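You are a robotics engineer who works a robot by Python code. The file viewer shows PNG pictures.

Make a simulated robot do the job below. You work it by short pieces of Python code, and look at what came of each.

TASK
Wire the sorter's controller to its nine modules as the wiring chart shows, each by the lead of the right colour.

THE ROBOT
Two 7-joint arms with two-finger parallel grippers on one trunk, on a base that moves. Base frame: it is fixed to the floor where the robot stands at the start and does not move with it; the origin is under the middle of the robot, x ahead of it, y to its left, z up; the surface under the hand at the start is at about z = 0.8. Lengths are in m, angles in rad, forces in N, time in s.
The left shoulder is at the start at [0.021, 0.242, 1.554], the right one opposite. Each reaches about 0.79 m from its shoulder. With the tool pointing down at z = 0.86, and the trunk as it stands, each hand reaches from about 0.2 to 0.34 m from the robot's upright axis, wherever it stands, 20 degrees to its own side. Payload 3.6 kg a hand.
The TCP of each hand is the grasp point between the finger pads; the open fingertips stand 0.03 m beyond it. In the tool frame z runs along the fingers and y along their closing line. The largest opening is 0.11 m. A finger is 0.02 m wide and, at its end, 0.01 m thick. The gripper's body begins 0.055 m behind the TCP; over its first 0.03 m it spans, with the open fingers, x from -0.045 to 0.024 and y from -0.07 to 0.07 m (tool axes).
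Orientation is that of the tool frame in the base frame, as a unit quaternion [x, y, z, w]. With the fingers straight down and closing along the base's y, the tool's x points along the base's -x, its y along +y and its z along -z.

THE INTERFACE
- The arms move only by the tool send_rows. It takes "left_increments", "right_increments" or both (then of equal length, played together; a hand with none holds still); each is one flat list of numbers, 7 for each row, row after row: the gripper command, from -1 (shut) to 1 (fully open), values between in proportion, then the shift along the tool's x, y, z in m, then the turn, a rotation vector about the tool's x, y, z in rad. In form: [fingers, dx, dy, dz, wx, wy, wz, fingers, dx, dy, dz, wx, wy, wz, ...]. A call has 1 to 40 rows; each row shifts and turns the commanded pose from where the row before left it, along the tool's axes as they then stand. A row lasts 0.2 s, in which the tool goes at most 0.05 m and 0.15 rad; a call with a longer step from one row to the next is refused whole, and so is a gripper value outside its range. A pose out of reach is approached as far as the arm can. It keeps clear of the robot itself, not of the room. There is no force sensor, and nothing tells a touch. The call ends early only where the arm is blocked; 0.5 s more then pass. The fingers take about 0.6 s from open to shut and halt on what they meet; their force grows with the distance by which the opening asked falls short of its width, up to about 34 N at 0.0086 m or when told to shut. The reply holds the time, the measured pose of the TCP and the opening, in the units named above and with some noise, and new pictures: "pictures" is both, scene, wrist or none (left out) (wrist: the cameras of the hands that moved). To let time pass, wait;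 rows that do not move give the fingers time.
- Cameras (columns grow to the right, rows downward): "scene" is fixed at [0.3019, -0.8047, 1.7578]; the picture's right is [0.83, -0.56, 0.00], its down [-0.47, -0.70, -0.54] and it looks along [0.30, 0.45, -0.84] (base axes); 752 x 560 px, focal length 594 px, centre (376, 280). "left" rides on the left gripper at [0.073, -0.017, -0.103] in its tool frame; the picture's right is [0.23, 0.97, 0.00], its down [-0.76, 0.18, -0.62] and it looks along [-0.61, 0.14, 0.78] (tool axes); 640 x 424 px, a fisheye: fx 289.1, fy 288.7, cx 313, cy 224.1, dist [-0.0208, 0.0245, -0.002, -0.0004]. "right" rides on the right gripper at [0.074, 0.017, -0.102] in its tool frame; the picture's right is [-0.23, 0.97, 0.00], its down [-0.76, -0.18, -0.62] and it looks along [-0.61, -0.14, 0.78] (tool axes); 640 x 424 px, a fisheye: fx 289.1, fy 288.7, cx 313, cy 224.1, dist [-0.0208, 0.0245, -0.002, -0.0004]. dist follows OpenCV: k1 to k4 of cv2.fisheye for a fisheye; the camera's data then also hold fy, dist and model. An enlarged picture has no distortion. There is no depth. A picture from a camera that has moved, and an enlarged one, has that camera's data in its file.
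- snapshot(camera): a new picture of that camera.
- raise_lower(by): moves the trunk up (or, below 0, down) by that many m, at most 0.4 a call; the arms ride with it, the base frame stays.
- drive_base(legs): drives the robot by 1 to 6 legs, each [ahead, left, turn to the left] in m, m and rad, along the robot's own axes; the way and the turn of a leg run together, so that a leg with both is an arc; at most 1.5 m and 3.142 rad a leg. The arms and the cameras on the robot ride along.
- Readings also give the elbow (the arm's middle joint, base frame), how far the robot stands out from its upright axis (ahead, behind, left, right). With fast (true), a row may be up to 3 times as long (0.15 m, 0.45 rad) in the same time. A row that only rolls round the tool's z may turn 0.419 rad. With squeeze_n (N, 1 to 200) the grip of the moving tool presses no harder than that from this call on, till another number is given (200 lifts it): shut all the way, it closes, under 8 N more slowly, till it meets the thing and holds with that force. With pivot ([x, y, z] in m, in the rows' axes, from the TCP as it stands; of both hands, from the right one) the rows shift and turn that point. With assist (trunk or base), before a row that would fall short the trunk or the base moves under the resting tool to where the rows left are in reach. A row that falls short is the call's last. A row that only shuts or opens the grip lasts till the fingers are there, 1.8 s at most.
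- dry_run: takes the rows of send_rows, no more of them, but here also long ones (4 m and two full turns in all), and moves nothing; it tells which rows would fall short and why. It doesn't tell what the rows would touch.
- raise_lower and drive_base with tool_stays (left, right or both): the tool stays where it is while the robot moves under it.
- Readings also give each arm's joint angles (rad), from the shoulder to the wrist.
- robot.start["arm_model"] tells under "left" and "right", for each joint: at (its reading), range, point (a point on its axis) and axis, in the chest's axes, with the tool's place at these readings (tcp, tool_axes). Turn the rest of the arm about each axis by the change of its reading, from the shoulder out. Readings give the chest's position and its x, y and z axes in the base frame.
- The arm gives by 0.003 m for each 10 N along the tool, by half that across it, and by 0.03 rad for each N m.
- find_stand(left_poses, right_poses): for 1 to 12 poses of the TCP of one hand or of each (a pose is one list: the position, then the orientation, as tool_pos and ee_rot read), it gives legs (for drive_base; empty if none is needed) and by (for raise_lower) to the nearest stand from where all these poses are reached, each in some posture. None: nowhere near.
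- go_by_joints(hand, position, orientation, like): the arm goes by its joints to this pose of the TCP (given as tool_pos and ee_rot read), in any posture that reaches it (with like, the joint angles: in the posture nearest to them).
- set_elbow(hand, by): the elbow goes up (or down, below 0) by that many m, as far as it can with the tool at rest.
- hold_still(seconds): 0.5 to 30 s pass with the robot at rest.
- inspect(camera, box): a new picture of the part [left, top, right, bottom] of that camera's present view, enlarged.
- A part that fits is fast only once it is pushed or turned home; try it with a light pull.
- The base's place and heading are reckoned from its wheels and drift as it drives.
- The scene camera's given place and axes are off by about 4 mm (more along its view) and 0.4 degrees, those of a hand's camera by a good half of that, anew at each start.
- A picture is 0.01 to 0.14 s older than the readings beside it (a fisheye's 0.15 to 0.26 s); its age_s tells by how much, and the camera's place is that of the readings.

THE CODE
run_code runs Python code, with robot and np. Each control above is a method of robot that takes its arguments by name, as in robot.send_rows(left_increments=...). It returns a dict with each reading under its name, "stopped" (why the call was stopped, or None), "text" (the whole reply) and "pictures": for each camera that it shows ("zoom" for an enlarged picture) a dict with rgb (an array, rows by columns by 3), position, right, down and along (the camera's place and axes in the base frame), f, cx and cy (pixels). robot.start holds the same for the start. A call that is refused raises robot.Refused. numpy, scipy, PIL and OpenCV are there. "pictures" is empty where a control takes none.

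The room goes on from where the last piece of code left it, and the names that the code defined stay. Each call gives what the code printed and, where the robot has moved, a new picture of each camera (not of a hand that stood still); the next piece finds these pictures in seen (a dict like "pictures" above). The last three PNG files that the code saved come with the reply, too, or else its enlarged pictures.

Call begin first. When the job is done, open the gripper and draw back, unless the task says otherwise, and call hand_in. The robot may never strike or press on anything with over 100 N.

Request:
begin()

```text
The code runs in /workdir/runs/start0.
clock: 0.0
left_tool_pos: [0.4101, 0.0287, 1.1537]
left_ee_rot: [0.0, 1.0, 0.0, 0.0]
left_width: 0.1101
left_joint angles: [1.241, 0.218, -1.803, 1.435, 1.698, -1.47, 1.73]
left_elbow: [0.3129, 0.2815, 1.4464]
right_tool_pos: [0.3726, -0.2924, 1.0656]
right_ee_rot: [0.0, 1.0, 0.0, 0.001]
right_width: 0.11
right_joint angles: [0.15, -0.113, 0.288, 1.583, 2.281, 2.089, 2.142]
right_elbow: [0.0934, -0.2121, 1.2487]
trunk travel left (down, up): [-0.667, 0.097]
robot x, y, heading: [0.0039, 0.0036, 0.001]
stands out: [0.463, 0.278, 0.35, 0.363]
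chest position: [0.0019, -0.0006, 1.5539]
chest axes: [[1.0, 0.0, -0.0026], [0.0, 1.0, 0.0], [0.0026, 0.0, 1.0]]
at 0 s; pictures: scene, right, left
```

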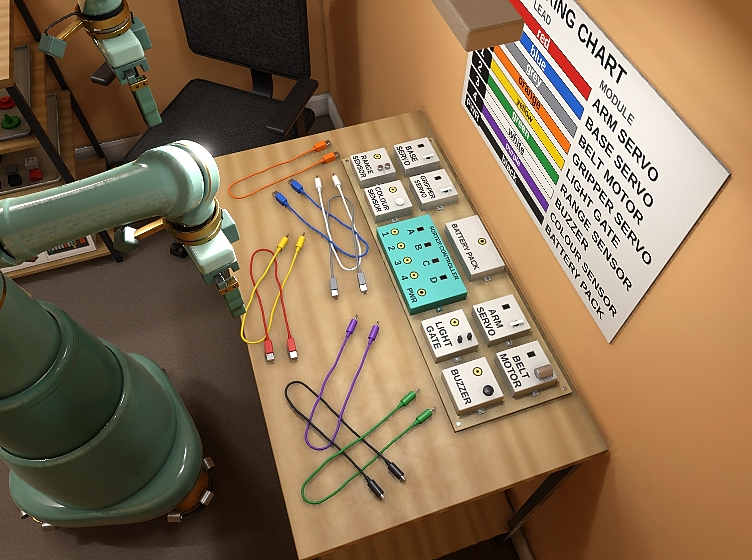

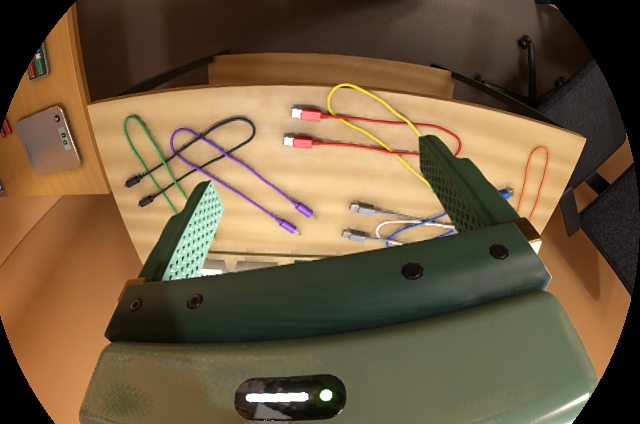

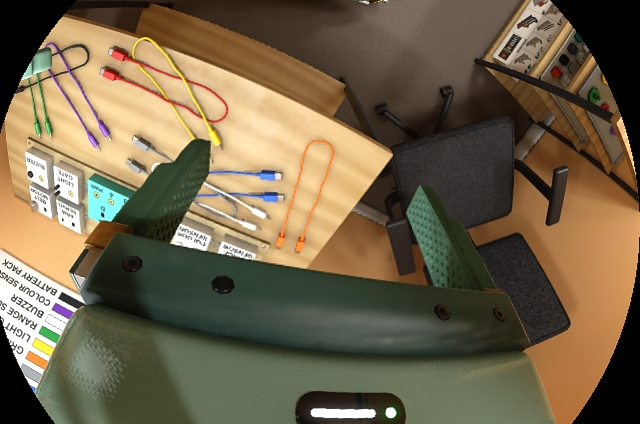

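```python
from PIL import Image
import time
def save(p,name):
    Image.fromarray(p['rgb'] if isinstance(p,dict) else p).save(name)
r=robot.inspect(camera='scene',box=[440,0,752,350]); save(r['pictures']['zoom'],'a.png')
print({k:v for k,v in r['pictures']['zoom'].items() if k!='rgb'}, r['pictures']['zoom']['rgb'].shape)
r=robot.inspect(camera='scene',box=[330,120,520,290]); save(r['pictures']['zoom'],'b.png')
r=robot.inspect(camera='scene',box=[390,260,590,440]); save(r['pictures']['zoom'],'c.png')
print(robot.start.keys()); print(robot.start['arm_model'])
print({k:v for k,v in robot.start['pictures']['right'].items() if k!='rgb'})
```

```text
{'position': array([ 0.3019, -0.8047,  1.7578]), 'right': array([ 0.831 , -0.5563,  0.    ]), 'down': array([-0.4669, -0.6975, -0.5435]), 'along': array([ 0.3024,  0.4517, -0.8394]), 'f': 949.8, 'cx': 150.4, 'cy': 448.0, 'age_s': 0.11} (560, 752, 3)
dict_keys(['stopped', 'text', 'clock', 'left_tool_pos', 'left_ee_rot', 'left_width', 'left_joint angles', 'left_elbow', 'right_tool_pos', 'right_ee_rot', 'right_width', 'right_joint angles', 'right_elbow', 'trunk travel left (down, up)', 'robot x, y, heading', 'stands out', 'chest position', 'chest axes', 'pictures', 'arm_model'])
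{'left': {'at': [1.24163, 0.21852, -1.80223, 1.43449, 1.6989, -1.46992, 1.72945], 'range': [[-1.15192, 2.96706], [-0.40143, 2.56563], [-2.56563, 2.56563], [0.03491, 2.51327], [-2.86234, 2.86234], [-2.86234, 2.86234], [-3.00197, 3.00197]], 'point': [[0.0194, 0.1738, 0.0002], [0.0194, 0.2418, 0.0002], [0.1059, 0.2621, -0.0293], [0.3114, 0.2817, -0.1064], [0.3606, 0.2077, -0.1444], [0.4096, 0.0291, -0.2081], [0.4098, 0.0291, -0.2631]], 'axis': [[0.0, -1.0, 0.0], [0.3228, 0.0, 0.9465], [-0.9239, -0.2168, 0.3152], [-0.3613, 0.2238, -0.9052], [-0.2501, 0.9119, 0.3253], [-0.8566, 0.136, 0.4978], [-0.0029, -0.0003, 1.0]], 'slides': [False, False, False, False, False, False, False], 'tcp': [0.4101, 0.0292, -0.3981], 'tool_axes': [[-1.0, -0.0007, -0.0029], [-0.0007, 1.0, 0.0003], [0.0029, 0.0003, -1.0]]}, 'right': {'at': [0.14992, -0.11257, 0.28833, 1.58249, 2.28149, 2.08846, 2.14117], 'range': [[-1.15192, 2.96706], [-0.40143, 2.56563], [-2.56563, 2.56563], [0.03491, 2.51327], [-2.86234, 2.86234], [-2.86234, 2.86234], [-3.00197, 3.00197]], 'point': [[0.0194, -0.1736, 0.0003], [0.0194, -0.2416, 0.0003], [0.0334, -0.2311, -0.0917], [0.0936, -0.2148, -0.303], [0.1859, -0.2378, -0.3202], [0.3722, -0.2934, -0.2961], [0.3723, -0.2933, -0.3511]], 'axis': [[0.0, -1.0, 0.0], [-0.9887, 0.0, -0.1497], [0.1488, 0.1124, -0.9825], [-0.265, -0.9527, -0.1491], [0.9509, -0.2838, 0.1234], [0.7302, 0.4678, -0.4979], [0.0028, 0.0005, -1.0]], 'slides': [False, False, False, False, False, False, False], 'tcp': [0.3727, -0.2933, -0.4861], 'tool_axes': [[-1.0, 0.0, -0.0028], [0.0, 1.0, 0.0005], [0.0028, 0.0005, -1.0]]}}
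{'position': array([ 0.2995, -0.2773,  1.169 ]), 'right': array([0.227 , 0.9739, 0.001 ]), 'down': array([ 0.7617, -0.1782,  0.6229]), 'along': array([ 0.6069, -0.1407, -0.7823]), 'f': 289.1, 'cx': 313.0, 'cy': 224.1, 'fy': 288.7, 'dist': array([-0.0208,  0.0245, -0.002 , -0.0004]), 'model': 'fisheye', 'age_s': 0.229}
at 0 s; pictures: a.png, b.png, c.png
```

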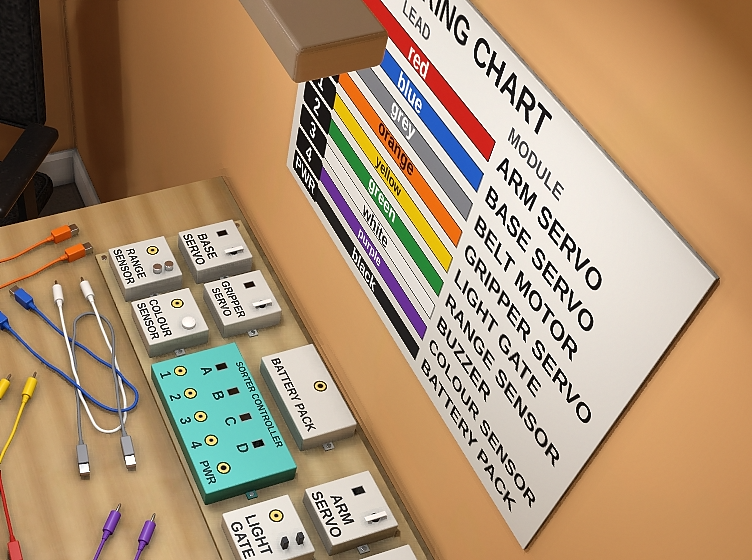

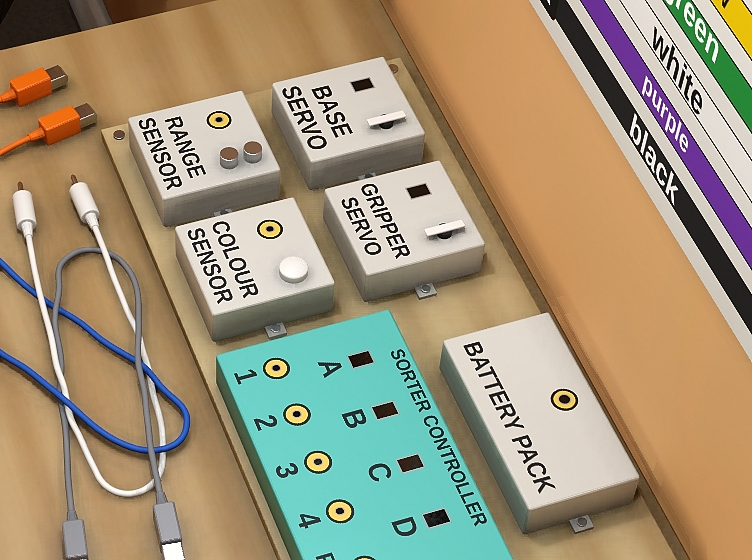

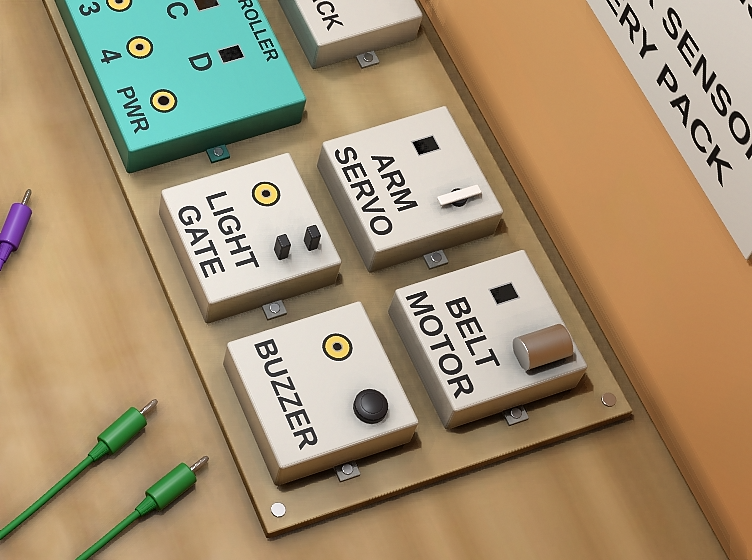

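```python
import cv2, pickle, os
from scipy.spatial.transform import Rotation as Rot
np.set_printoptions(precision=4,suppress=True,linewidth=160)
def camR(p): return np.array([p['right'],p['down'],p['along']]).T
def ray(p,u,v):
    x=(u-p['cx'])/p['f']; y=(v-p['cy'])/p.get('fy',p['f'])
    if p.get('model')=='fisheye':
        k=p['dist']; td=np.hypot(x,y); t=td
        for i in range(20):
            f=t*(1+k[0]*t**2+k[1]*t**4+k[2]*t**6+k[3]*t**8)-td
            t-=f/(1+3*k[0]*t**2+5*k[1]*t**4+7*k[2]*t**6+9*k[3]*t**8)
        d=np.array([x/td*np.sin(t),y/td*np.sin(t),np.cos(t)]) if td>1e-9 else np.array([0,0,1.])
    else: d=np.array([x,y,1.])
    d=camR(p)@d
    return d/np.linalg.norm(d)
def onz(p,u,v,z):
    d=ray(p,u,v); o=np.array(p['position']); return o+d*(z-o[2])/d[2]
def proj(p,X):
    X=np.asarray(X,float); c=(X-np.array(p['position']))@camR(p)
    if p.get('model')=='fisheye':
        k=p['dist']; r=np.hypot(c[...,0],c[...,1])+1e-12; t=np.arctan2(r,c[...,2])
        td=t*(1+k[0]*t**2+k[1]*t**4+k[2]*t**6+k[3]*t**8)
        return np.stack([p['cx']+p['f']*td*c[...,0]/r,p['cy']+p['fy']*td*c[...,1]/r],-1)
    return np.stack([p['cx']+p['f']*c[...,0]/c[...,2],p['cy']+p['f']*c[...,1]/c[...,2]],-1)
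def tri(obs):
    A=np.zeros((3,3));b=np.zeros(3)
    for p,u,v in obs:
        d=ray(p,u,v);M=np.eye(3)-np.outer(d,d);A+=M;b+=M@np.array(p['position'])
    X=np.linalg.solve(A,b)
    return X,[np.round(proj(p,X)-np.array([u,v]),1) for p,u,v in obs]
S=robot.start['pictures']['scene']
for n,(u,v) in dict(t1=(218,152),t2=(421,107),t3=(608,451),t4=(298,558),b1=(343,154),b2=(432,135),b3=(572,390),b4=(456,432),org=(321,146),blue=(297,186),white=(318,184),yellow=(283,241),red=(269,350),grey=(334,288),purple=(352,326),green=(408,398),black=(375,489)).items():
    print(n,onz(S,u,v,0.8))
for n,(u,v) in dict(c1=(395,231),pwr=(422,292),A=(421,229),batt=(482,241),belt=(531,354),base=(421,142),buz=(477,371)).items():
    print(n,onz(S,u,v,0.835))
R0=robot.start['pictures']['right'];L0=robot.start['pictures']['left']
print(tri([(S,352,326),(R0,303,209),(L0,103,129)]))
print(tri([(S,269,350),(R0,309,114),(L0,119,54)]))
r=robot.inspect(camera='scene',box=[210,125,390,310]); save(r['pictures']['zoom'],'a.png')
r=robot.inspect(camera='scene',box=[220,220,420,380]); save(r['pictures']['zoom'],'b.png')
r=robot.inspect(camera='scene',box=[260,360,460,520]); save(r['pictures']['zoom'],'c.png')
```

```text
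t1 [0.5431 0.1902 0.8   ]
t2 [1.0072 0.0572 0.8   ]
t3 [ 0.7757 -0.7726  0.8   ]
t4 [ 0.2796 -0.6312  0.8   ]
b1 [0.7719 0.0296 0.8   ]
b2 [ 0.9726 -0.0326  0.8   ]
b3 [ 0.8014 -0.6633  0.8   ]
b4 [ 0.5905 -0.6108  0.8   ]
org [0.744  0.0782 0.8   ]
blue [0.6398 0.0042 0.8   ]
white [ 0.6801 -0.016   0.8   ]
yellow [ 0.5437 -0.1079  0.8   ]
red [ 0.4053 -0.3067  0.8   ]
grey [ 0.5703 -0.2599  0.8   ]
purple [ 0.5546 -0.3482  0.8   ]
green [ 0.5591 -0.5185  0.8   ]
black [ 0.4288 -0.6123  0.8   ]
c1 [ 0.7288 -0.2339  0.835 ]
pwr [ 0.6897 -0.3766  0.835 ]
A [ 0.774  -0.2582  0.835 ]
batt [ 0.8547 -0.3475  0.835 ]
belt [ 0.771  -0.5814  0.835 ]
base [ 0.9153 -0.0648  0.835 ]
buz [ 0.6741 -0.5546  0.835 ]
(array([ 0.5506, -0.3518,  0.8062]), [array([-1. ,  0.9]), array([-0.3,  1.2]), array([0.5, 0.4])])
(array([ 0.4046, -0.308 ,  0.8038]), [array([-0.4, -0.3]), array([-0.9,  0.2]), array([0.3, 0.2])])
at 0 s; pictures: a.png, b.png, c.png
```

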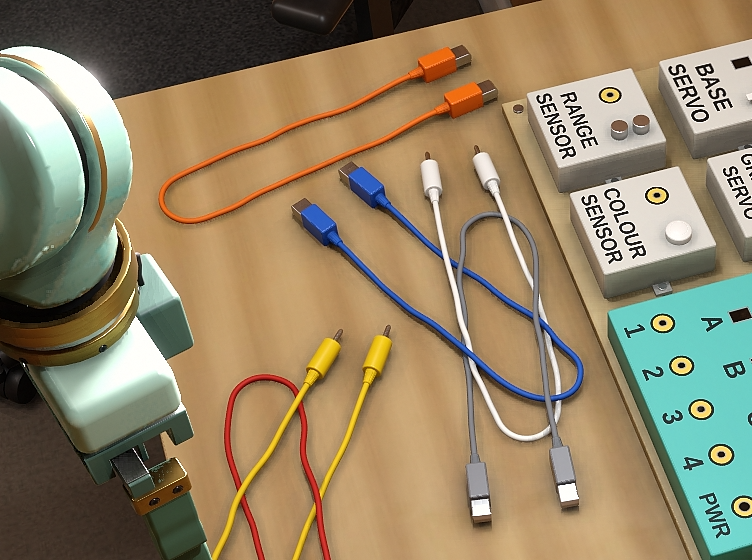

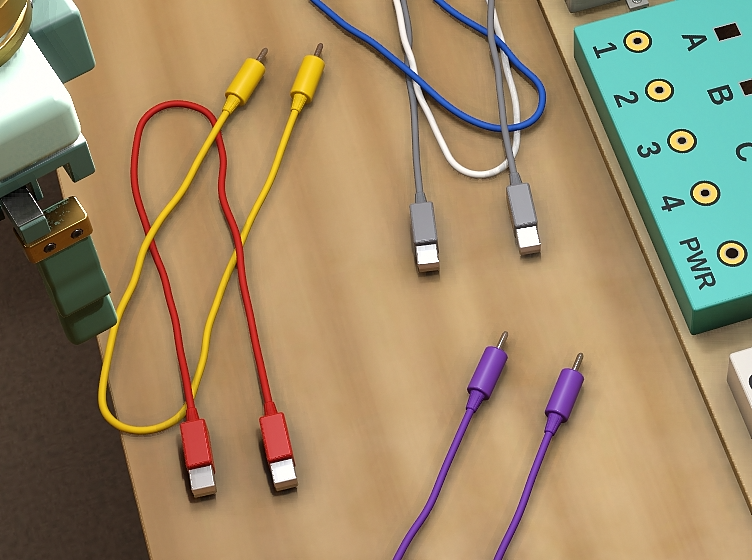

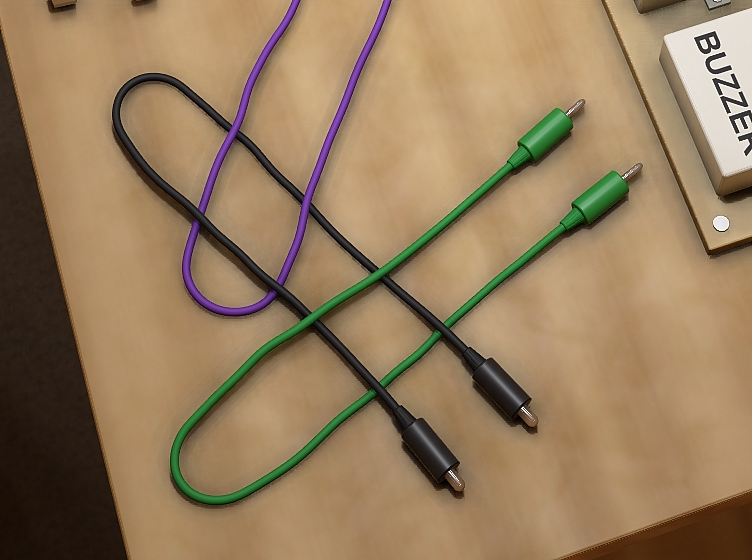

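```python
ST={'r':robot.start}
GR={'left':1.0,'right':1.0}
def upd(r):
    if 'left_tool_pos' in r: ST['r']=r
    if r.get('stopped'): print('STOPPED:',r['stopped'])
    return r
def pose(h,r=None):
    r=r or ST['r']; return np.array(r[h+'_tool_pos']),Rot.from_quat(r[h+'_ee_rot']).as_matrix()
def q_of(h): return np.array(ST['r'][h+'_joint angles'])
def quat(R): return Rot.from_matrix(R).as_quat().tolist()
def rv(R): return Rot.from_matrix(R).as_rotvec()
def Rv(v): return Rot.from_rotvec(v).as_matrix()
def Rz(a): return Rv([0,0,a])
def Ry(a): return Rv([0,a,0])
def Rx(a): return Rv([a,0,0])
D=np.pi/180
def mkrows(p0,R0,p1,R1,g,step=0.03,ang=0.12,n=None):
    w=rv(R0.T@R1)
    if n is None: n=max(1,int(np.ceil(max(np.linalg.norm(p1-p0)/step,np.linalg.norm(w)/ang))))
    rows=[];R=R0.copy()
    for i in range(n):
        d=R.T@(p1-p0)/n
        rows.append([g,*d,*(w/n)]);R=R@Rv(w/n)
    return rows
def flat(rows): return [float(x) for r in rows for x in r]
def move0(h,p1,R1,step=0.03,ang=0.12,**kw):
    p0,R0=pose(h); rows=mkrows(p0,R0,np.array(p1,float),R1,GR[h],step,ang)
    for i in range(0,len(rows),40):
        r=upd(robot.send_rows(**{h+'_increments':flat(rows[i:i+40])},**kw))
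        if r['stopped']: break
    p,R=pose(h); print(h,'err mm',(p-p1)*1000,'deg',rv(R@R1.T)/D,'q',q_of(h))
    return r
Rdown=np.diag([-1.,1,-1])
p0,R0=pose('left')
R1=Rz(-25*D)@Ry(-65*D)@Rdown
p1=np.array([0.52,0.0,1.25])
print(R1)
print(robot.dry_run(left_increments=flat(mkrows(p0,R0,p1,R1,1)))['text'])
```

```text
[[-0.383   0.4226  0.8214]
 [ 0.1786  0.9063 -0.383 ]
 [-0.9063  0.     -0.4226]]
every row is in reach
at 0 s; pictures: scene
```

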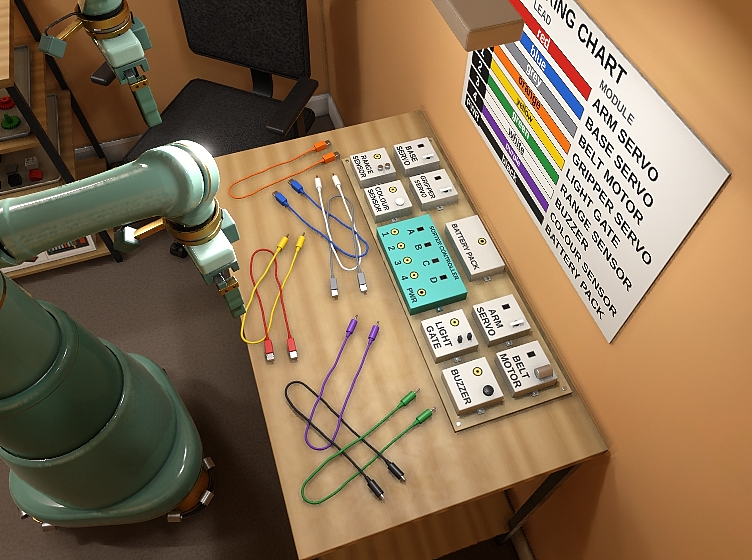

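```python
r=move0('left',p1,R1); print(r['text'])
```

```text
left err mm [0.9 1.2 0.5] deg [ 0.0566  0.4413 -0.0996] q [ 1.19   0.396 -1.81   1.693  0.183 -1.058  1.927]
clock: 2.7
left_tool_pos: [0.5209, 0.0012, 1.2505]
left_ee_rot: [0.183, 0.825, -0.117, 0.521]
left_width: 0.1101
left_joint angles: [1.19, 0.396, -1.81, 1.693, 0.183, -1.058, 1.927]
left_elbow: [0.2965, 0.3365, 1.4339]
right_tool_pos: [0.3726, -0.292, 1.0658]
right_ee_rot: [0.0, 1.0, 0.0, 0.001]
right_width: 0.11
right_joint angles: [0.15, -0.112, 0.286, 1.587, 2.278, 2.094, 2.138]
right_elbow: [0.0949, -0.2155, 1.2502]
left joints allow a turn about the tool's z of: [5.76, -2.618]
trunk travel left (down, up): [-0.667, 0.097]
robot x, y, heading: [0.0039, 0.0036, 0.001]
stands out: [0.577, 0.278, 0.402, 0.363]
chest position: [0.0023, 0.0006, 1.5523]
chest axes: [[1.0, 0.0, -0.0027], [0.0, 1.0, -0.0001], [0.0027, 0.0001, 1.0]]
at 3 s; pictures: scene, left
```

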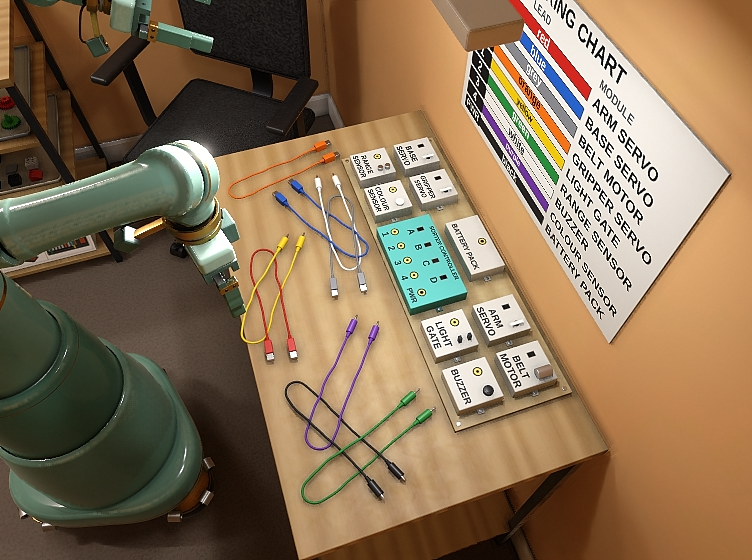

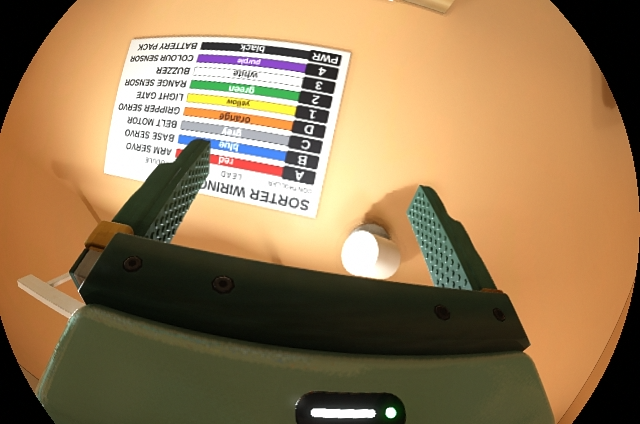

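```python
L1=seen['left']
r=robot.inspect(camera='left',box=[90,25,365,225]); z=r['pictures']['zoom']; save(z['rgb'][::-1,::-1].copy(),'a.png')
print({k:v for k,v in z.items() if k!='rgb'}, z['rgb'].shape)
r=robot.inspect(camera='left',box=[0,160,200,360]); z=r['pictures']['zoom']; save(z['rgb'][::-1,::-1].copy(),'b.png')
print(tri([(S,465,45),(L1,19,283)]),tri([(S,520,35),(L1,30,274)]))
print(tri([(S,730,176),(L1,105,173)]),tri([(S,611,342),(L1,134,38)]),tri([(S,461,102),(L1,352,52)]))
```

```text
{'position': array([0.4016, 0.0389, 1.2293]), 'right': array([ 0.3241,  0.9228, -0.2085]), 'down': array([-0.1366,  0.2637,  0.9549]), 'along': array([ 0.9361, -0.2809,  0.2115]), 'f': 436.6, 'cx': 544.0, 'cy': 562.3, 'age_s': 0.248} (640, 640, 3)
(array([ 0.5261, -0.568 ,  1.5334]), [array([ 0.4, -6.8]), array([-1. , -1.6])]) (array([ 0.5598, -0.5808,  1.5305]), [array([ 0. , -0.7]), array([-0.1, -0.2])])
(array([ 0.8059, -0.6644,  1.3382]), [array([ 2.1, -5.9]), array([-1.2, -1.7])]) (array([ 0.8141, -0.6651,  0.9771]), [array([ 1.5, -2.3]), array([-0.9, -1.1])]) (array([ 0.9557, -0.1281,  0.9784]), [array([ 0.6, -3.3]), array([-1.1, -2.7])])
at 3 s; pictures: a.png, b.png
```

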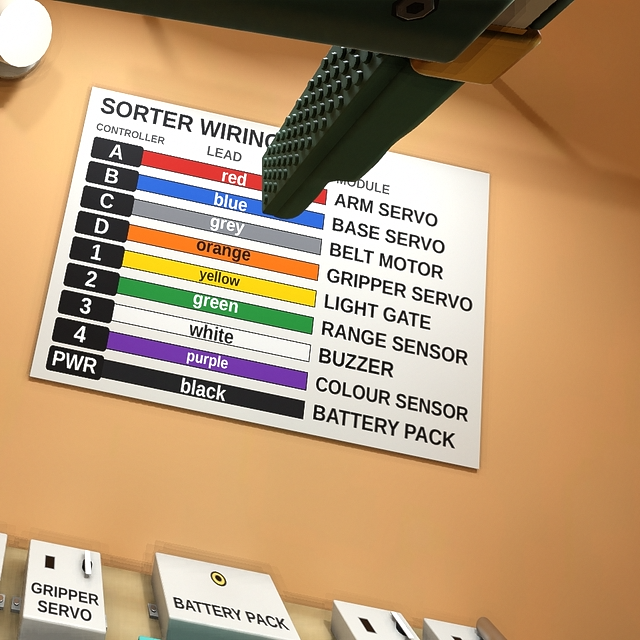

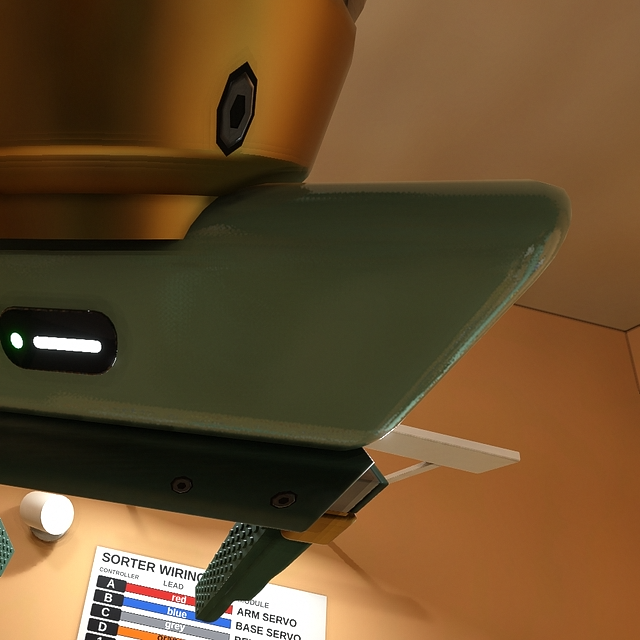

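```python
AM=robot.start['arm_model']
def chest(r=None):
    r=r or ST['r']; return np.array(r['chest position']),np.array(r['chest axes']).T
def rod(a,t):
    K=np.array([[0,-a[2],a[1]],[a[2],0,-a[0]],[-a[1],a[0],0]]); return np.eye(3)+np.sin(t)*K+(1-np.cos(t))*K@K
AMn={h:dict(at=np.array(AM[h]['at']),lim=np.array(AM[h]['range']),pt=np.array(AM[h]['point']),ax=np.array(AM[h]['axis'])/np.linalg.norm(AM[h]['axis'],axis=1)[:,None],tcp=np.array(AM[h]['tcp']),R=Rot.from_matrix(np.array(AM[h]['tool_axes']).T).as_matrix()) for h in('left','right')}
def fk(h,q,ch=None):
    m=AMn[h]; cp,cR=ch or chest(); R=cR.copy(); t=cp.copy(); P=[];A=[]
    for i in range(7):
        p=R@m['pt'][i]+t; a=R@m['ax'][i]; P.append(p);A.append(a)
        Q=rod(a,q[i]-m['at'][i]); R=Q@R; t=Q@(t-p)+p
    return R@m['tcp']+t,R@m['R'],np.array(P),np.array(A)
for h in('left','right'):
    p,R,P,A=fk(h,q_of(h)); pm,Rm=pose(h); print(p-pm,rv(R@Rm.T),P[3],ST['r'][h+'_elbow'])
    p,R,P,A=fk(h,np.zeros(7),(np.zeros(3),np.eye(3))); print(p,R,P,A,sep='\n')
r=robot.inspect(camera='scene',box=[0,250,300,560]); save(r['pictures']['zoom'],'a.png')
r=robot.inspect(camera='right',box=[120,0,520,130]); save(r['pictures']['zoom'],'b.png')
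Rins=Rz(-16*D)@Ry(-38*D)@Rdown
print(robot.find_stand(right_poses=[[0.84,-0.345,0.87,*quat(Rins)]])['text'])
print(robot.find_stand(left_poses=[[0.90,-0.06,0.87,*quat(Rins)]])['text'])
```

```text
[0.0007 0.001  0.0006] [ 0.001  -0.0025  0.0014] [0.2963 0.3366 1.4344] [0.2965, 0.3365, 1.4339]
[ 0.0197  0.242  -0.7898]
[[-1.     -0.0001  0.0004]
 [-0.0001  1.      0.0001]
 [-0.0004  0.0001 -1.    ]]
[[ 0.0194  0.1738  0.0002]
 [ 0.0194  0.2418  0.0002]
 [ 0.0194  0.2418 -0.0934]
 [ 0.0487  0.2419 -0.3118]
 [ 0.0196  0.2418 -0.404 ]
 [ 0.0197  0.2418 -0.5998]
 [ 0.0197  0.2419 -0.6548]]
[[ 0.     -1.      0.    ]
 [ 1.      0.      0.0005]
 [-0.0004 -0.      1.    ]
 [ 0.0001 -1.     -0.0001]
 [-0.0004 -0.      1.    ]
 [-0.     -0.8659  0.5002]
 [-0.0004 -0.0001  1.    ]]
[ 0.0014 -0.0007  0.0009] [-0.001   0.0008  0.0015] [ 0.0951 -0.2143  1.2491] [0.0949, -0.2155, 1.2502]
[ 0.0199 -0.2417 -0.7898]
[[-1.      0.      0.0004]
 [ 0.      1.      0.    ]
 [-0.0004  0.     -1.    ]]
[[ 0.0194 -0.1736  0.0003]
 [ 0.0194 -0.2416  0.0003]
 [ 0.0195 -0.2416 -0.0933]
 [ 0.0487 -0.2416 -0.3117]
 [ 0.0196 -0.2416 -0.4039]
 [ 0.0197 -0.2417 -0.5998]
 [ 0.0198 -0.2417 -0.6548]]
[[ 0.     -1.      0.    ]
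 [-1.      0.     -0.0003]
 [ 0.0004  0.0001 -1.    ]
 [ 0.     -1.     -0.    ]
 [ 0.0003  0.     -1.    ]
 [ 0.0002 -0.8659 -0.5002]
 [ 0.0004  0.     -1.    ]]
legs: [[0.15, 0.0, 0.0]]
by: -0.5
legs: [[0.15, -0.075, 0.0], [0.0, 0.0, -0.262]]
by: -0.5
at 3 s; pictures: scene, a.png, b.png
```

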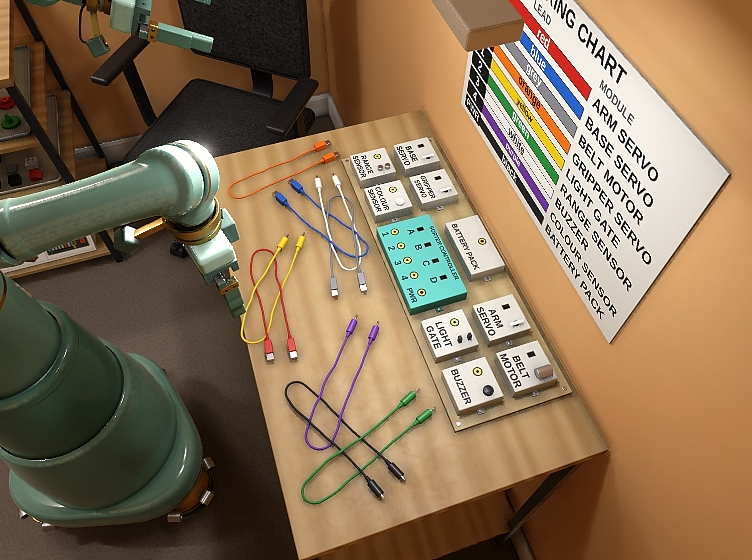

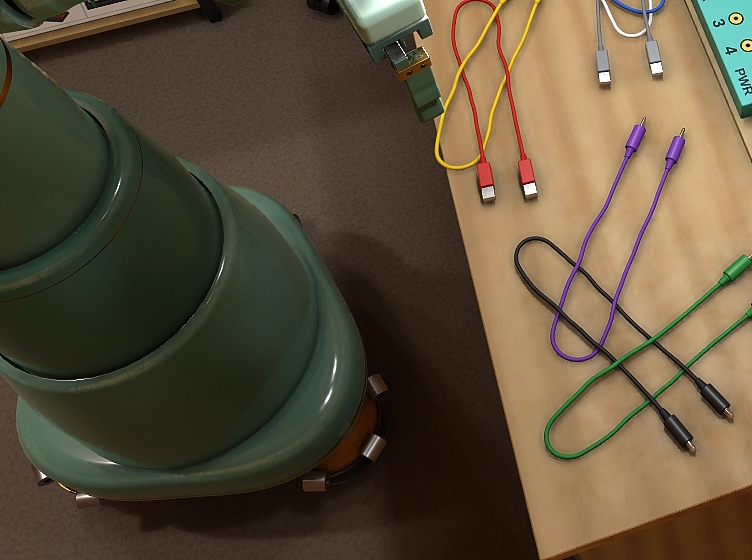

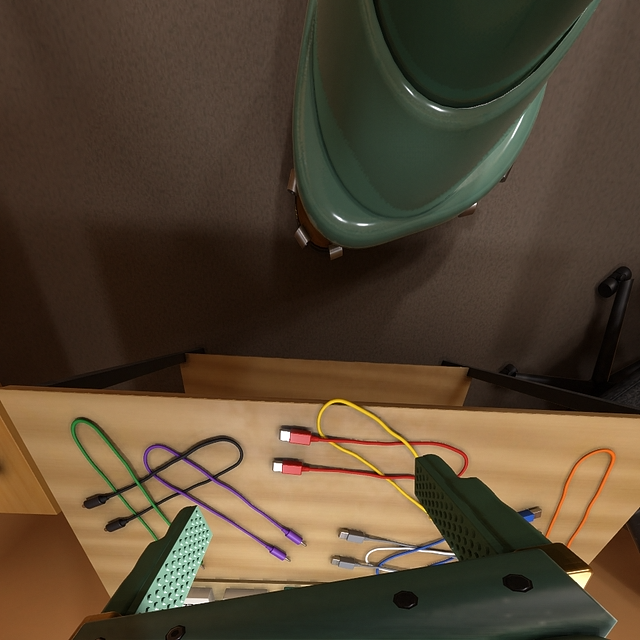

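```python
Z=r['pictures']['zoom'] if 'zoom' in r['pictures'] else None
r=robot.inspect(camera='right',box=[120,0,520,130]); Z=r['pictures']['zoom']
f1=onz(Z,205,350,0);f2=onz(Z,443,362,0);e1=onz(Z,3,386,0.8);e2=onz(Z,635,414,0.8)
print(f1,f2,e1,e2)
d=e2-e1; th=np.arctan2(d[1],d[0])-np.pi/2; print(th/D); n=np.array([np.cos(th),np.sin(th),0]); m=np.array([-n[1],n[0],0])
for X in(f1,f2,e1,e2): print(X@n,X@m)
for z in(0.1,0.15,0.2,0.25): print(z,[(round(onz(Z,u,v,z)@n,3),round(onz(Z,u,v,z)@m,3)) for u,v in((188,353),(468,366))])
for u,v,z in((336,258,0.03),(301,246,0.03),(470,214,0.03),(345,250,0.15),(440,222,0.15),(490,190,0.15),(295,150,0.15),(505,180,0.03)): print(onz(Z,u,v,z))
for u,v,z in((212,462,0.03),(208,497,0.03),(172,520,0.03),(45,527,0.03),(22,515,0.03),(110,526,0.13),(200,450,0.13)): print('S',onz(S,u,v,z))
```

```text
[ 0.2906 -0.6104  0.    ] [0.5075 0.1724 0.    ] [ 0.2756 -0.62    0.8   ] [0.472  0.0937 0.8   ]
-15.387029008317702
0.442108112284062 -0.5114468235774717
0.44353956218193114 0.30088005159441444
0.4302601310275774 -0.5246568383544947
0.4302601310275775 0.2155849941176734
0.1 [(np.float64(0.445), np.float64(-0.538)), (np.float64(0.444), np.float64(0.342))]
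0.15 [(np.float64(0.441), np.float64(-0.521)), (np.float64(0.44), np.float64(0.317))]
0.2 [(np.float64(0.437), np.float64(-0.505)), (np.float64(0.436), np.float64(0.293))]
0.25 [(np.float64(0.433), np.float64(-0.488)), (np.float64(0.432), np.float64(0.268))]
[ 0.1783 -0.1506  0.03  ]
[ 0.1333 -0.2413  0.03  ]
[0.1777 0.2062 0.03  ]
[ 0.1823 -0.1399  0.15  ]
[0.1876 0.0872 0.15  ]
[0.1628 0.1951 0.15  ]
[ 0.0088 -0.2248  0.15  ]
[0.1382 0.2846 0.03  ]
S [ 0.1811 -0.1323  0.03  ]
S [ 0.1297 -0.2152  0.03  ]
S [ 0.0214 -0.216   0.03  ]
S [-0.2742 -0.0399  0.03  ]
S [-0.3174  0.0265  0.03  ]
S [-0.1009 -0.1749  0.13  ]
S [ 0.1748 -0.1227  0.13  ]
at 3 s; pictures: 019_zoom.png
```

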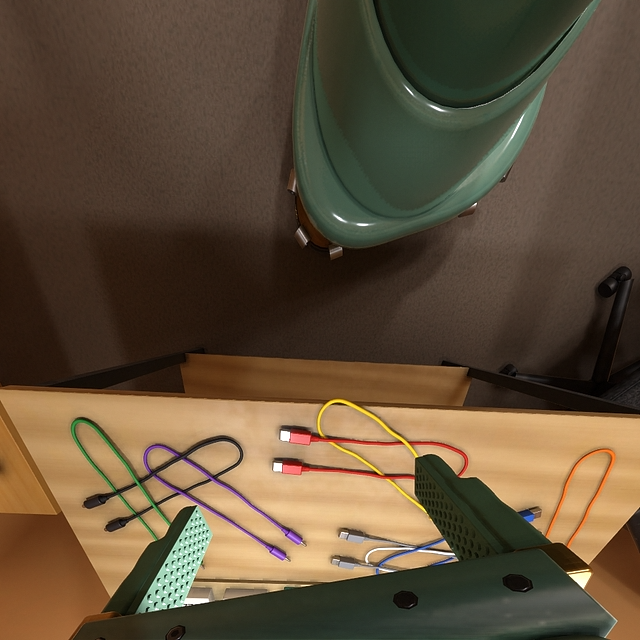

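```python
def ik(h,p,R,q0,ch=None,it=60,marg=0.03,qref=None):
    m=AMn[h]; q=np.array(q0,float); lo=m['lim'][:,0]+marg; hi=m['lim'][:,1]-marg; ch=ch or chest()
    for i in range(it):
        t,Rt,P,A=fk(h,q,ch); e=np.r_[p-t,0.25*rv(R@Rt.T)]
        if np.linalg.norm(e)<2e-4: return q,True
        J=np.vstack([np.cross(A,t-P).T,0.25*A.T])
        dq=J.T@np.linalg.solve(J@J.T+1e-4*np.eye(6),e)
        sat=((q<=lo+1e-6)&(dq<0))|((q>=hi-1e-6)&(dq>0))
        if sat.any():
            J[:,sat]=0; dq=J.T@np.linalg.solve(J@J.T+1e-4*np.eye(6),e)
        s=np.abs(dq).max()
        if s>0.4: dq*=0.4/s
        q=np.clip(q+dq,lo,hi)
    return q,False
def margin(h,q):
    l=AMn[h]['lim']; return min((q-l[:,0]).min(),(l[:,1]-q).min())
def iks(h,p,R,ch=None,N=30,seed=0):
    rng=np.random.default_rng(seed); l=AMn[h]['lim']; out=[]
    for i in range(N):
        q0=rng.uniform(l[:,0],l[:,1]); q0[0]=rng.uniform(-0.3,1.6); q0[1]=rng.uniform(0,1.2); q0[2]=rng.uniform(-1.5,1.5); q0[3]=rng.uniform(0.5,2)
        q,ok=ik(h,p,R,q0,ch)
        if ok: out.append(q)
    return out
TH=th; N_=n.copy(); M_=m.copy()
def base(): return np.array(ST['r']['robot x, y, heading'])
def drive_to(nn,mm,hd,**kw):
    # table coords nn,mm ; heading hd relative to the table normal; turn on the spot and straight legs are separate
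    b=base(); T=N_*nn+M_*mm; legs=[]
    dh=TH+hd-b[2]
    d=Rz(-(TH+hd))@(T-np.r_[b[:2],0])
    if abs(dh)>0.005: legs.append([0,0,float(dh)])
    legs.append([float(d[0]),float(d[1]),0])
    r=upd(robot.drive_base(legs=legs,**kw)); b=base(); print('base',b[:2]@N_[:2],b[:2]@M_[:2],(b[2]-TH)/D); return r
r=move0('right',np.array([0.40,-0.27,1.22]),Rdown)
r=drive_to(0.15,-0.11,0); print(r['text'])
```

```text
right err mm [ 0.7 -1.4  0.2] deg [ 0.     -0.1146  0.    ] q [ 0.375  0.428 -0.278  1.859  2.391  2.882  2.244]
base 0.15041584726197724 -0.11428548854715342 0.2609432168639685
clock: 8.4
left_tool_pos: [0.6135, -0.2838, 1.249]
left_ee_rot: [0.288, 0.792, -0.185, 0.506]
left_width: 0.1101
left_joint angles: [1.182, 0.396, -1.808, 1.689, 0.164, -1.056, 1.936]
left_elbow: [0.4827, 0.0968, 1.4321]
right_tool_pos: [0.4268, -0.5147, 1.2202]
right_ee_rot: [0.132, 0.991, 0.001, 0.001]
right_width: 0.11
right_joint angles: [0.375, 0.429, -0.278, 1.857, 2.395, 2.88, 2.244]
right_elbow: [0.1647, -0.5384, 1.2956]
trunk travel left (down, up): [-0.666, 0.097]
robot x, y, heading: [0.1147, -0.1501, -0.264]
stands out: [0.576, 0.292, 0.402, 0.434]
chest position: [0.1127, -0.149, 1.5523]
chest axes: [[0.9655, -0.2602, -0.0022], [0.2602, 0.9655, -0.0001], [0.0021, -0.0004, 1.0]]
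at 8 s; pictures: scene, right, left
```

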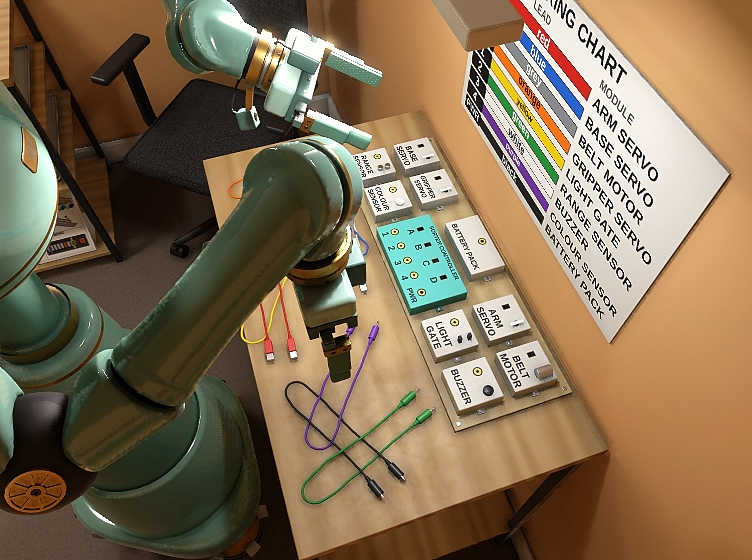

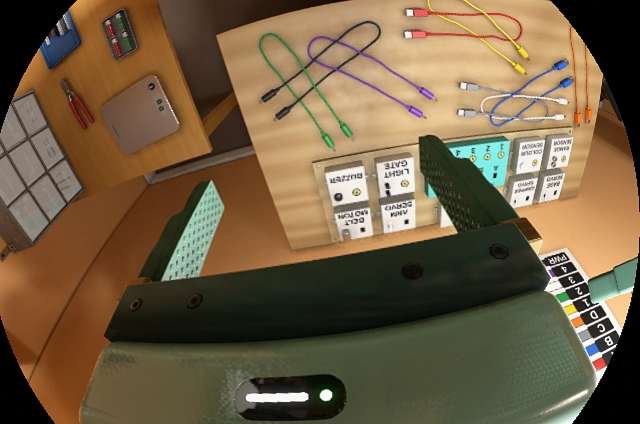

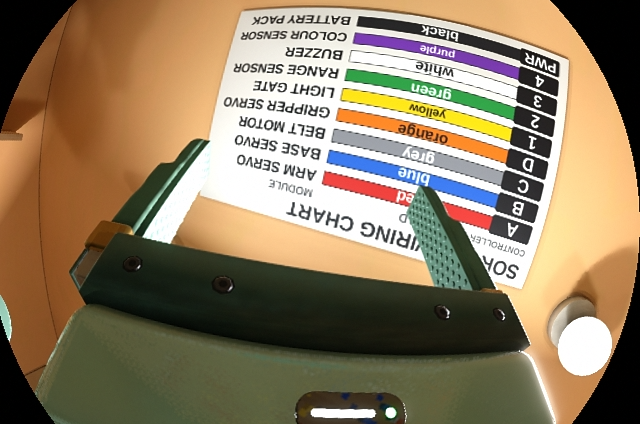

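```python
r=robot.inspect(camera='scene',box=[190,0,400,160]); save(r['pictures']['zoom'],'a.png'); Zs=r['pictures']['zoom']
p,R=pose('left')
im=Zs['rgb'].copy()
for P in([0,0,0],[0,0.055,0.03],[0,-0.055,0.03],[0.073,-0.017,-0.103],[0,0,-0.19],[0,0,-0.055]):
    u=proj(Zs,p+R@np.array(P)); cv2.circle(im,(int(u[0]),int(u[1])),4,(255,0,0),-1)
save(im,'a.png')
r=robot.inspect(camera='scene',box=[230,200,440,390]); Zs=r['pictures']['zoom']
p,R=pose('right')
im=Zs['rgb'].copy()
for P in([0,0,0],[0,0.055,0.03],[0,-0.055,0.03],[0.074,0.017,-0.102],[0,0,-0.19],[0,0,-0.055]):
    u=proj(Zs,p+R@np.array(P)); cv2.circle(im,(int(u[0]),int(u[1])),4,(255,0,0),-1)
save(im,'b.png')
# table frame <-> odometry frame
TF={'th':TH,'t':np.zeros(3)}
def W(p): return Rz(TF['th'])@np.array(p,float)+TF['t']
def WR(R): return Rz(TF['th'])@R
def T(p): return (np.array(p,float)-TF['t'])@Rz(TF['th'])
def TR(R): return Rz(-TF['th'])@R
def tpose(h): p,R=pose(h); return T(p),TR(R)
print(tpose('left'),tpose('right'))
r=move0('left',W([0.62,0.10,1.25]),WR(Ry(-10*D)@Rdown))
r=upd(robot.raise_lower(by=-0.25)); print(r['text'])
```

```text
(array([ 0.6668, -0.1108,  1.249 ]), array([[-0.3821,  0.4169,  0.8247],
       [ 0.1737,  0.909 , -0.379 ],
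       [-0.9076, -0.0016, -0.4198]])) (array([ 0.5481, -0.383 ,  1.2202]), array([[-1.    , -0.0037,  0.0017],
       [-0.0037,  1.    ,  0.0023],
       [-0.0017,  0.0022, -1.    ]]))
left err mm [0.2898 1.0939 0.1   ] deg [-0.0052  0.2717  0.0313] q [ 1.574  0.717 -1.937  1.723  1.724 -1.319  1.445]
clock: 14.3
left_tool_pos: [0.6262, -0.0682, 1.0008]
left_ee_rot: [0.133, 0.987, -0.012, 0.085]
left_width: 0.1101
left_joint angles: [1.44, 0.787, -1.684, 1.808, 1.663, -1.517, 1.527]
left_elbow: [0.4969, 0.207, 1.2546]
right_tool_pos: [0.4272, -0.5158, 0.9708]
right_ee_rot: [0.132, 0.991, 0.001, 0.001]
right_width: 0.11
right_joint angles: [0.384, 0.482, -0.293, 1.944, 2.468, 2.859, 2.328]
right_elbow: [0.165, -0.5552, 1.0479]
trunk travel left (down, up): [-0.416, 0.347]
robot x, y, heading: [0.1146, -0.1501, -0.264]
stands out: [0.51, 0.292, 0.51, 0.451]
chest position: [0.1331, -0.1548, 1.3047]
chest axes: [[0.9637, -0.2597, -0.0626], [0.2602, 0.9655, 0.0], [0.0605, -0.0163, 0.998]]
at 14 s; pictures: scene, right, left, a.png, b.png
```

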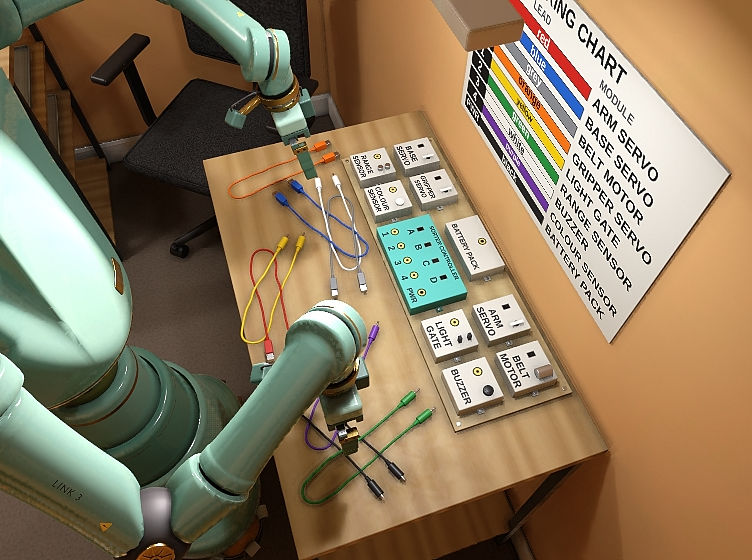

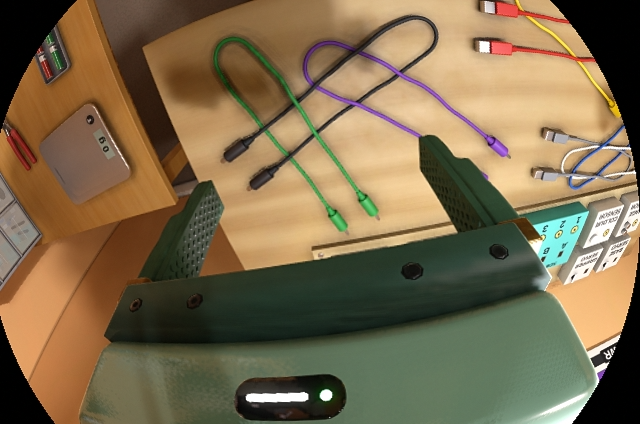

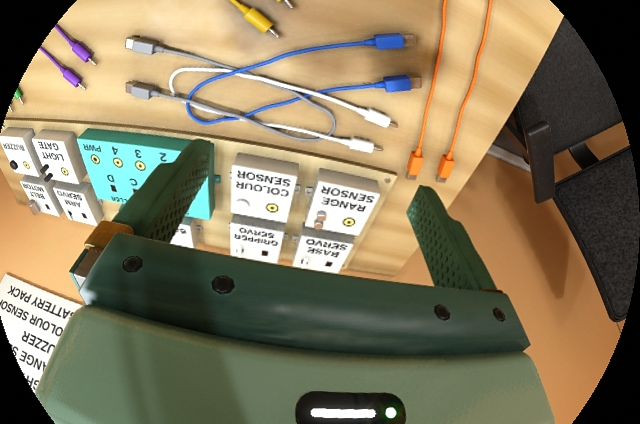

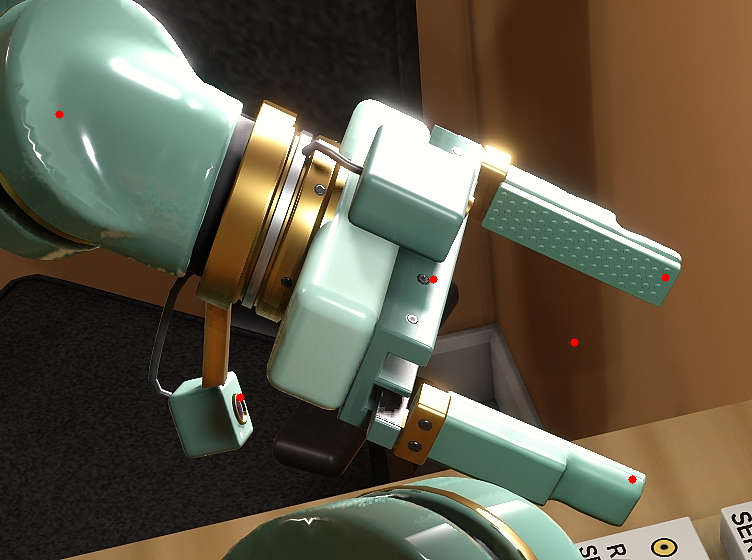

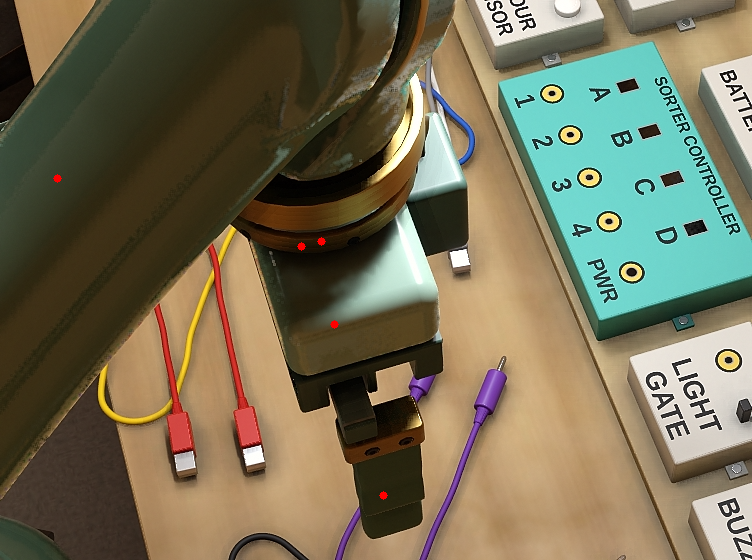

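```python
def look(cam,P,size=0.08,name=None,world=False,flip=None):
    # enlarged picture round a table-frame point
    Pw=np.array(P) if world else W(P)
    c=cam_now(cam); u=proj(c,Pw); dist=np.linalg.norm(Pw-c['position']); s=max(size/dist*c['f']/2,30)
    Wd,Ht=(752,560) if cam=='scene' else (640,424)
    sy=s*560/752 if cam=='scene' else s
    box=[max(0,u[0]-s),max(0,u[1]-sy),min(Wd,u[0]+s),min(Ht,u[1]+sy)]
    r=robot.inspect(camera=cam,box=[int(round(b)) for b in box]); upd(r); z=r['pictures']['zoom']; z['TF']=dict(TF); z['cam']=cam
    if cam!='scene' and 'left_tool_pos' in r: z['pose']=pose(cam,r); z['q']=q_of(cam)
    if name: save(z,name)
    return z
CAM={}
for h in('left','right'):
    c=robot.start['pictures'][h]; p,R=pose(h,robot.start); CAM[h]=(R.T@(c['position']-p),R.T@camR(c),c)
def cam_now(cam):
    if cam=='scene': return S
    p,R=pose(cam); t,Q,c=CAM[cam]; c=dict(c); c['position']=p+R@t; A=R@Q; c['right'],c['down'],c['along']=A.T; return c
r=robot.inspect(camera='left',box=[370,20,440,100]); print(r.keys()); save(r['pictures']['zoom'],'a.png'); print({k:v for k,v in r['pictures']['zoom'].items() if k!='rgb'})
r=robot.inspect(camera='left',box=[230,190,340,270]); save(r['pictures']['zoom'],'b.png')
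r=robot.inspect(camera='right',box=[310,180,390,245]); save(r['pictures']['zoom'],'c.png')
```

```text
dict_keys(['stopped', 'text', '4.70 times; it has an f, cx and cy of its own', 'pictures'])
{'position': array([ 0.5339, -0.0602,  1.0913]), 'right': array([ 0.042 ,  0.9983, -0.041 ]), 'down': array([0.6679, 0.0025, 0.7443]), 'along': array([ 0.743 , -0.0586, -0.6666]), 'f': 1357.8, 'cx': -221.3, 'cy': 1273.8, 'age_s': 0.247}
at 14 s; pictures: a.png, b.png, c.png
```

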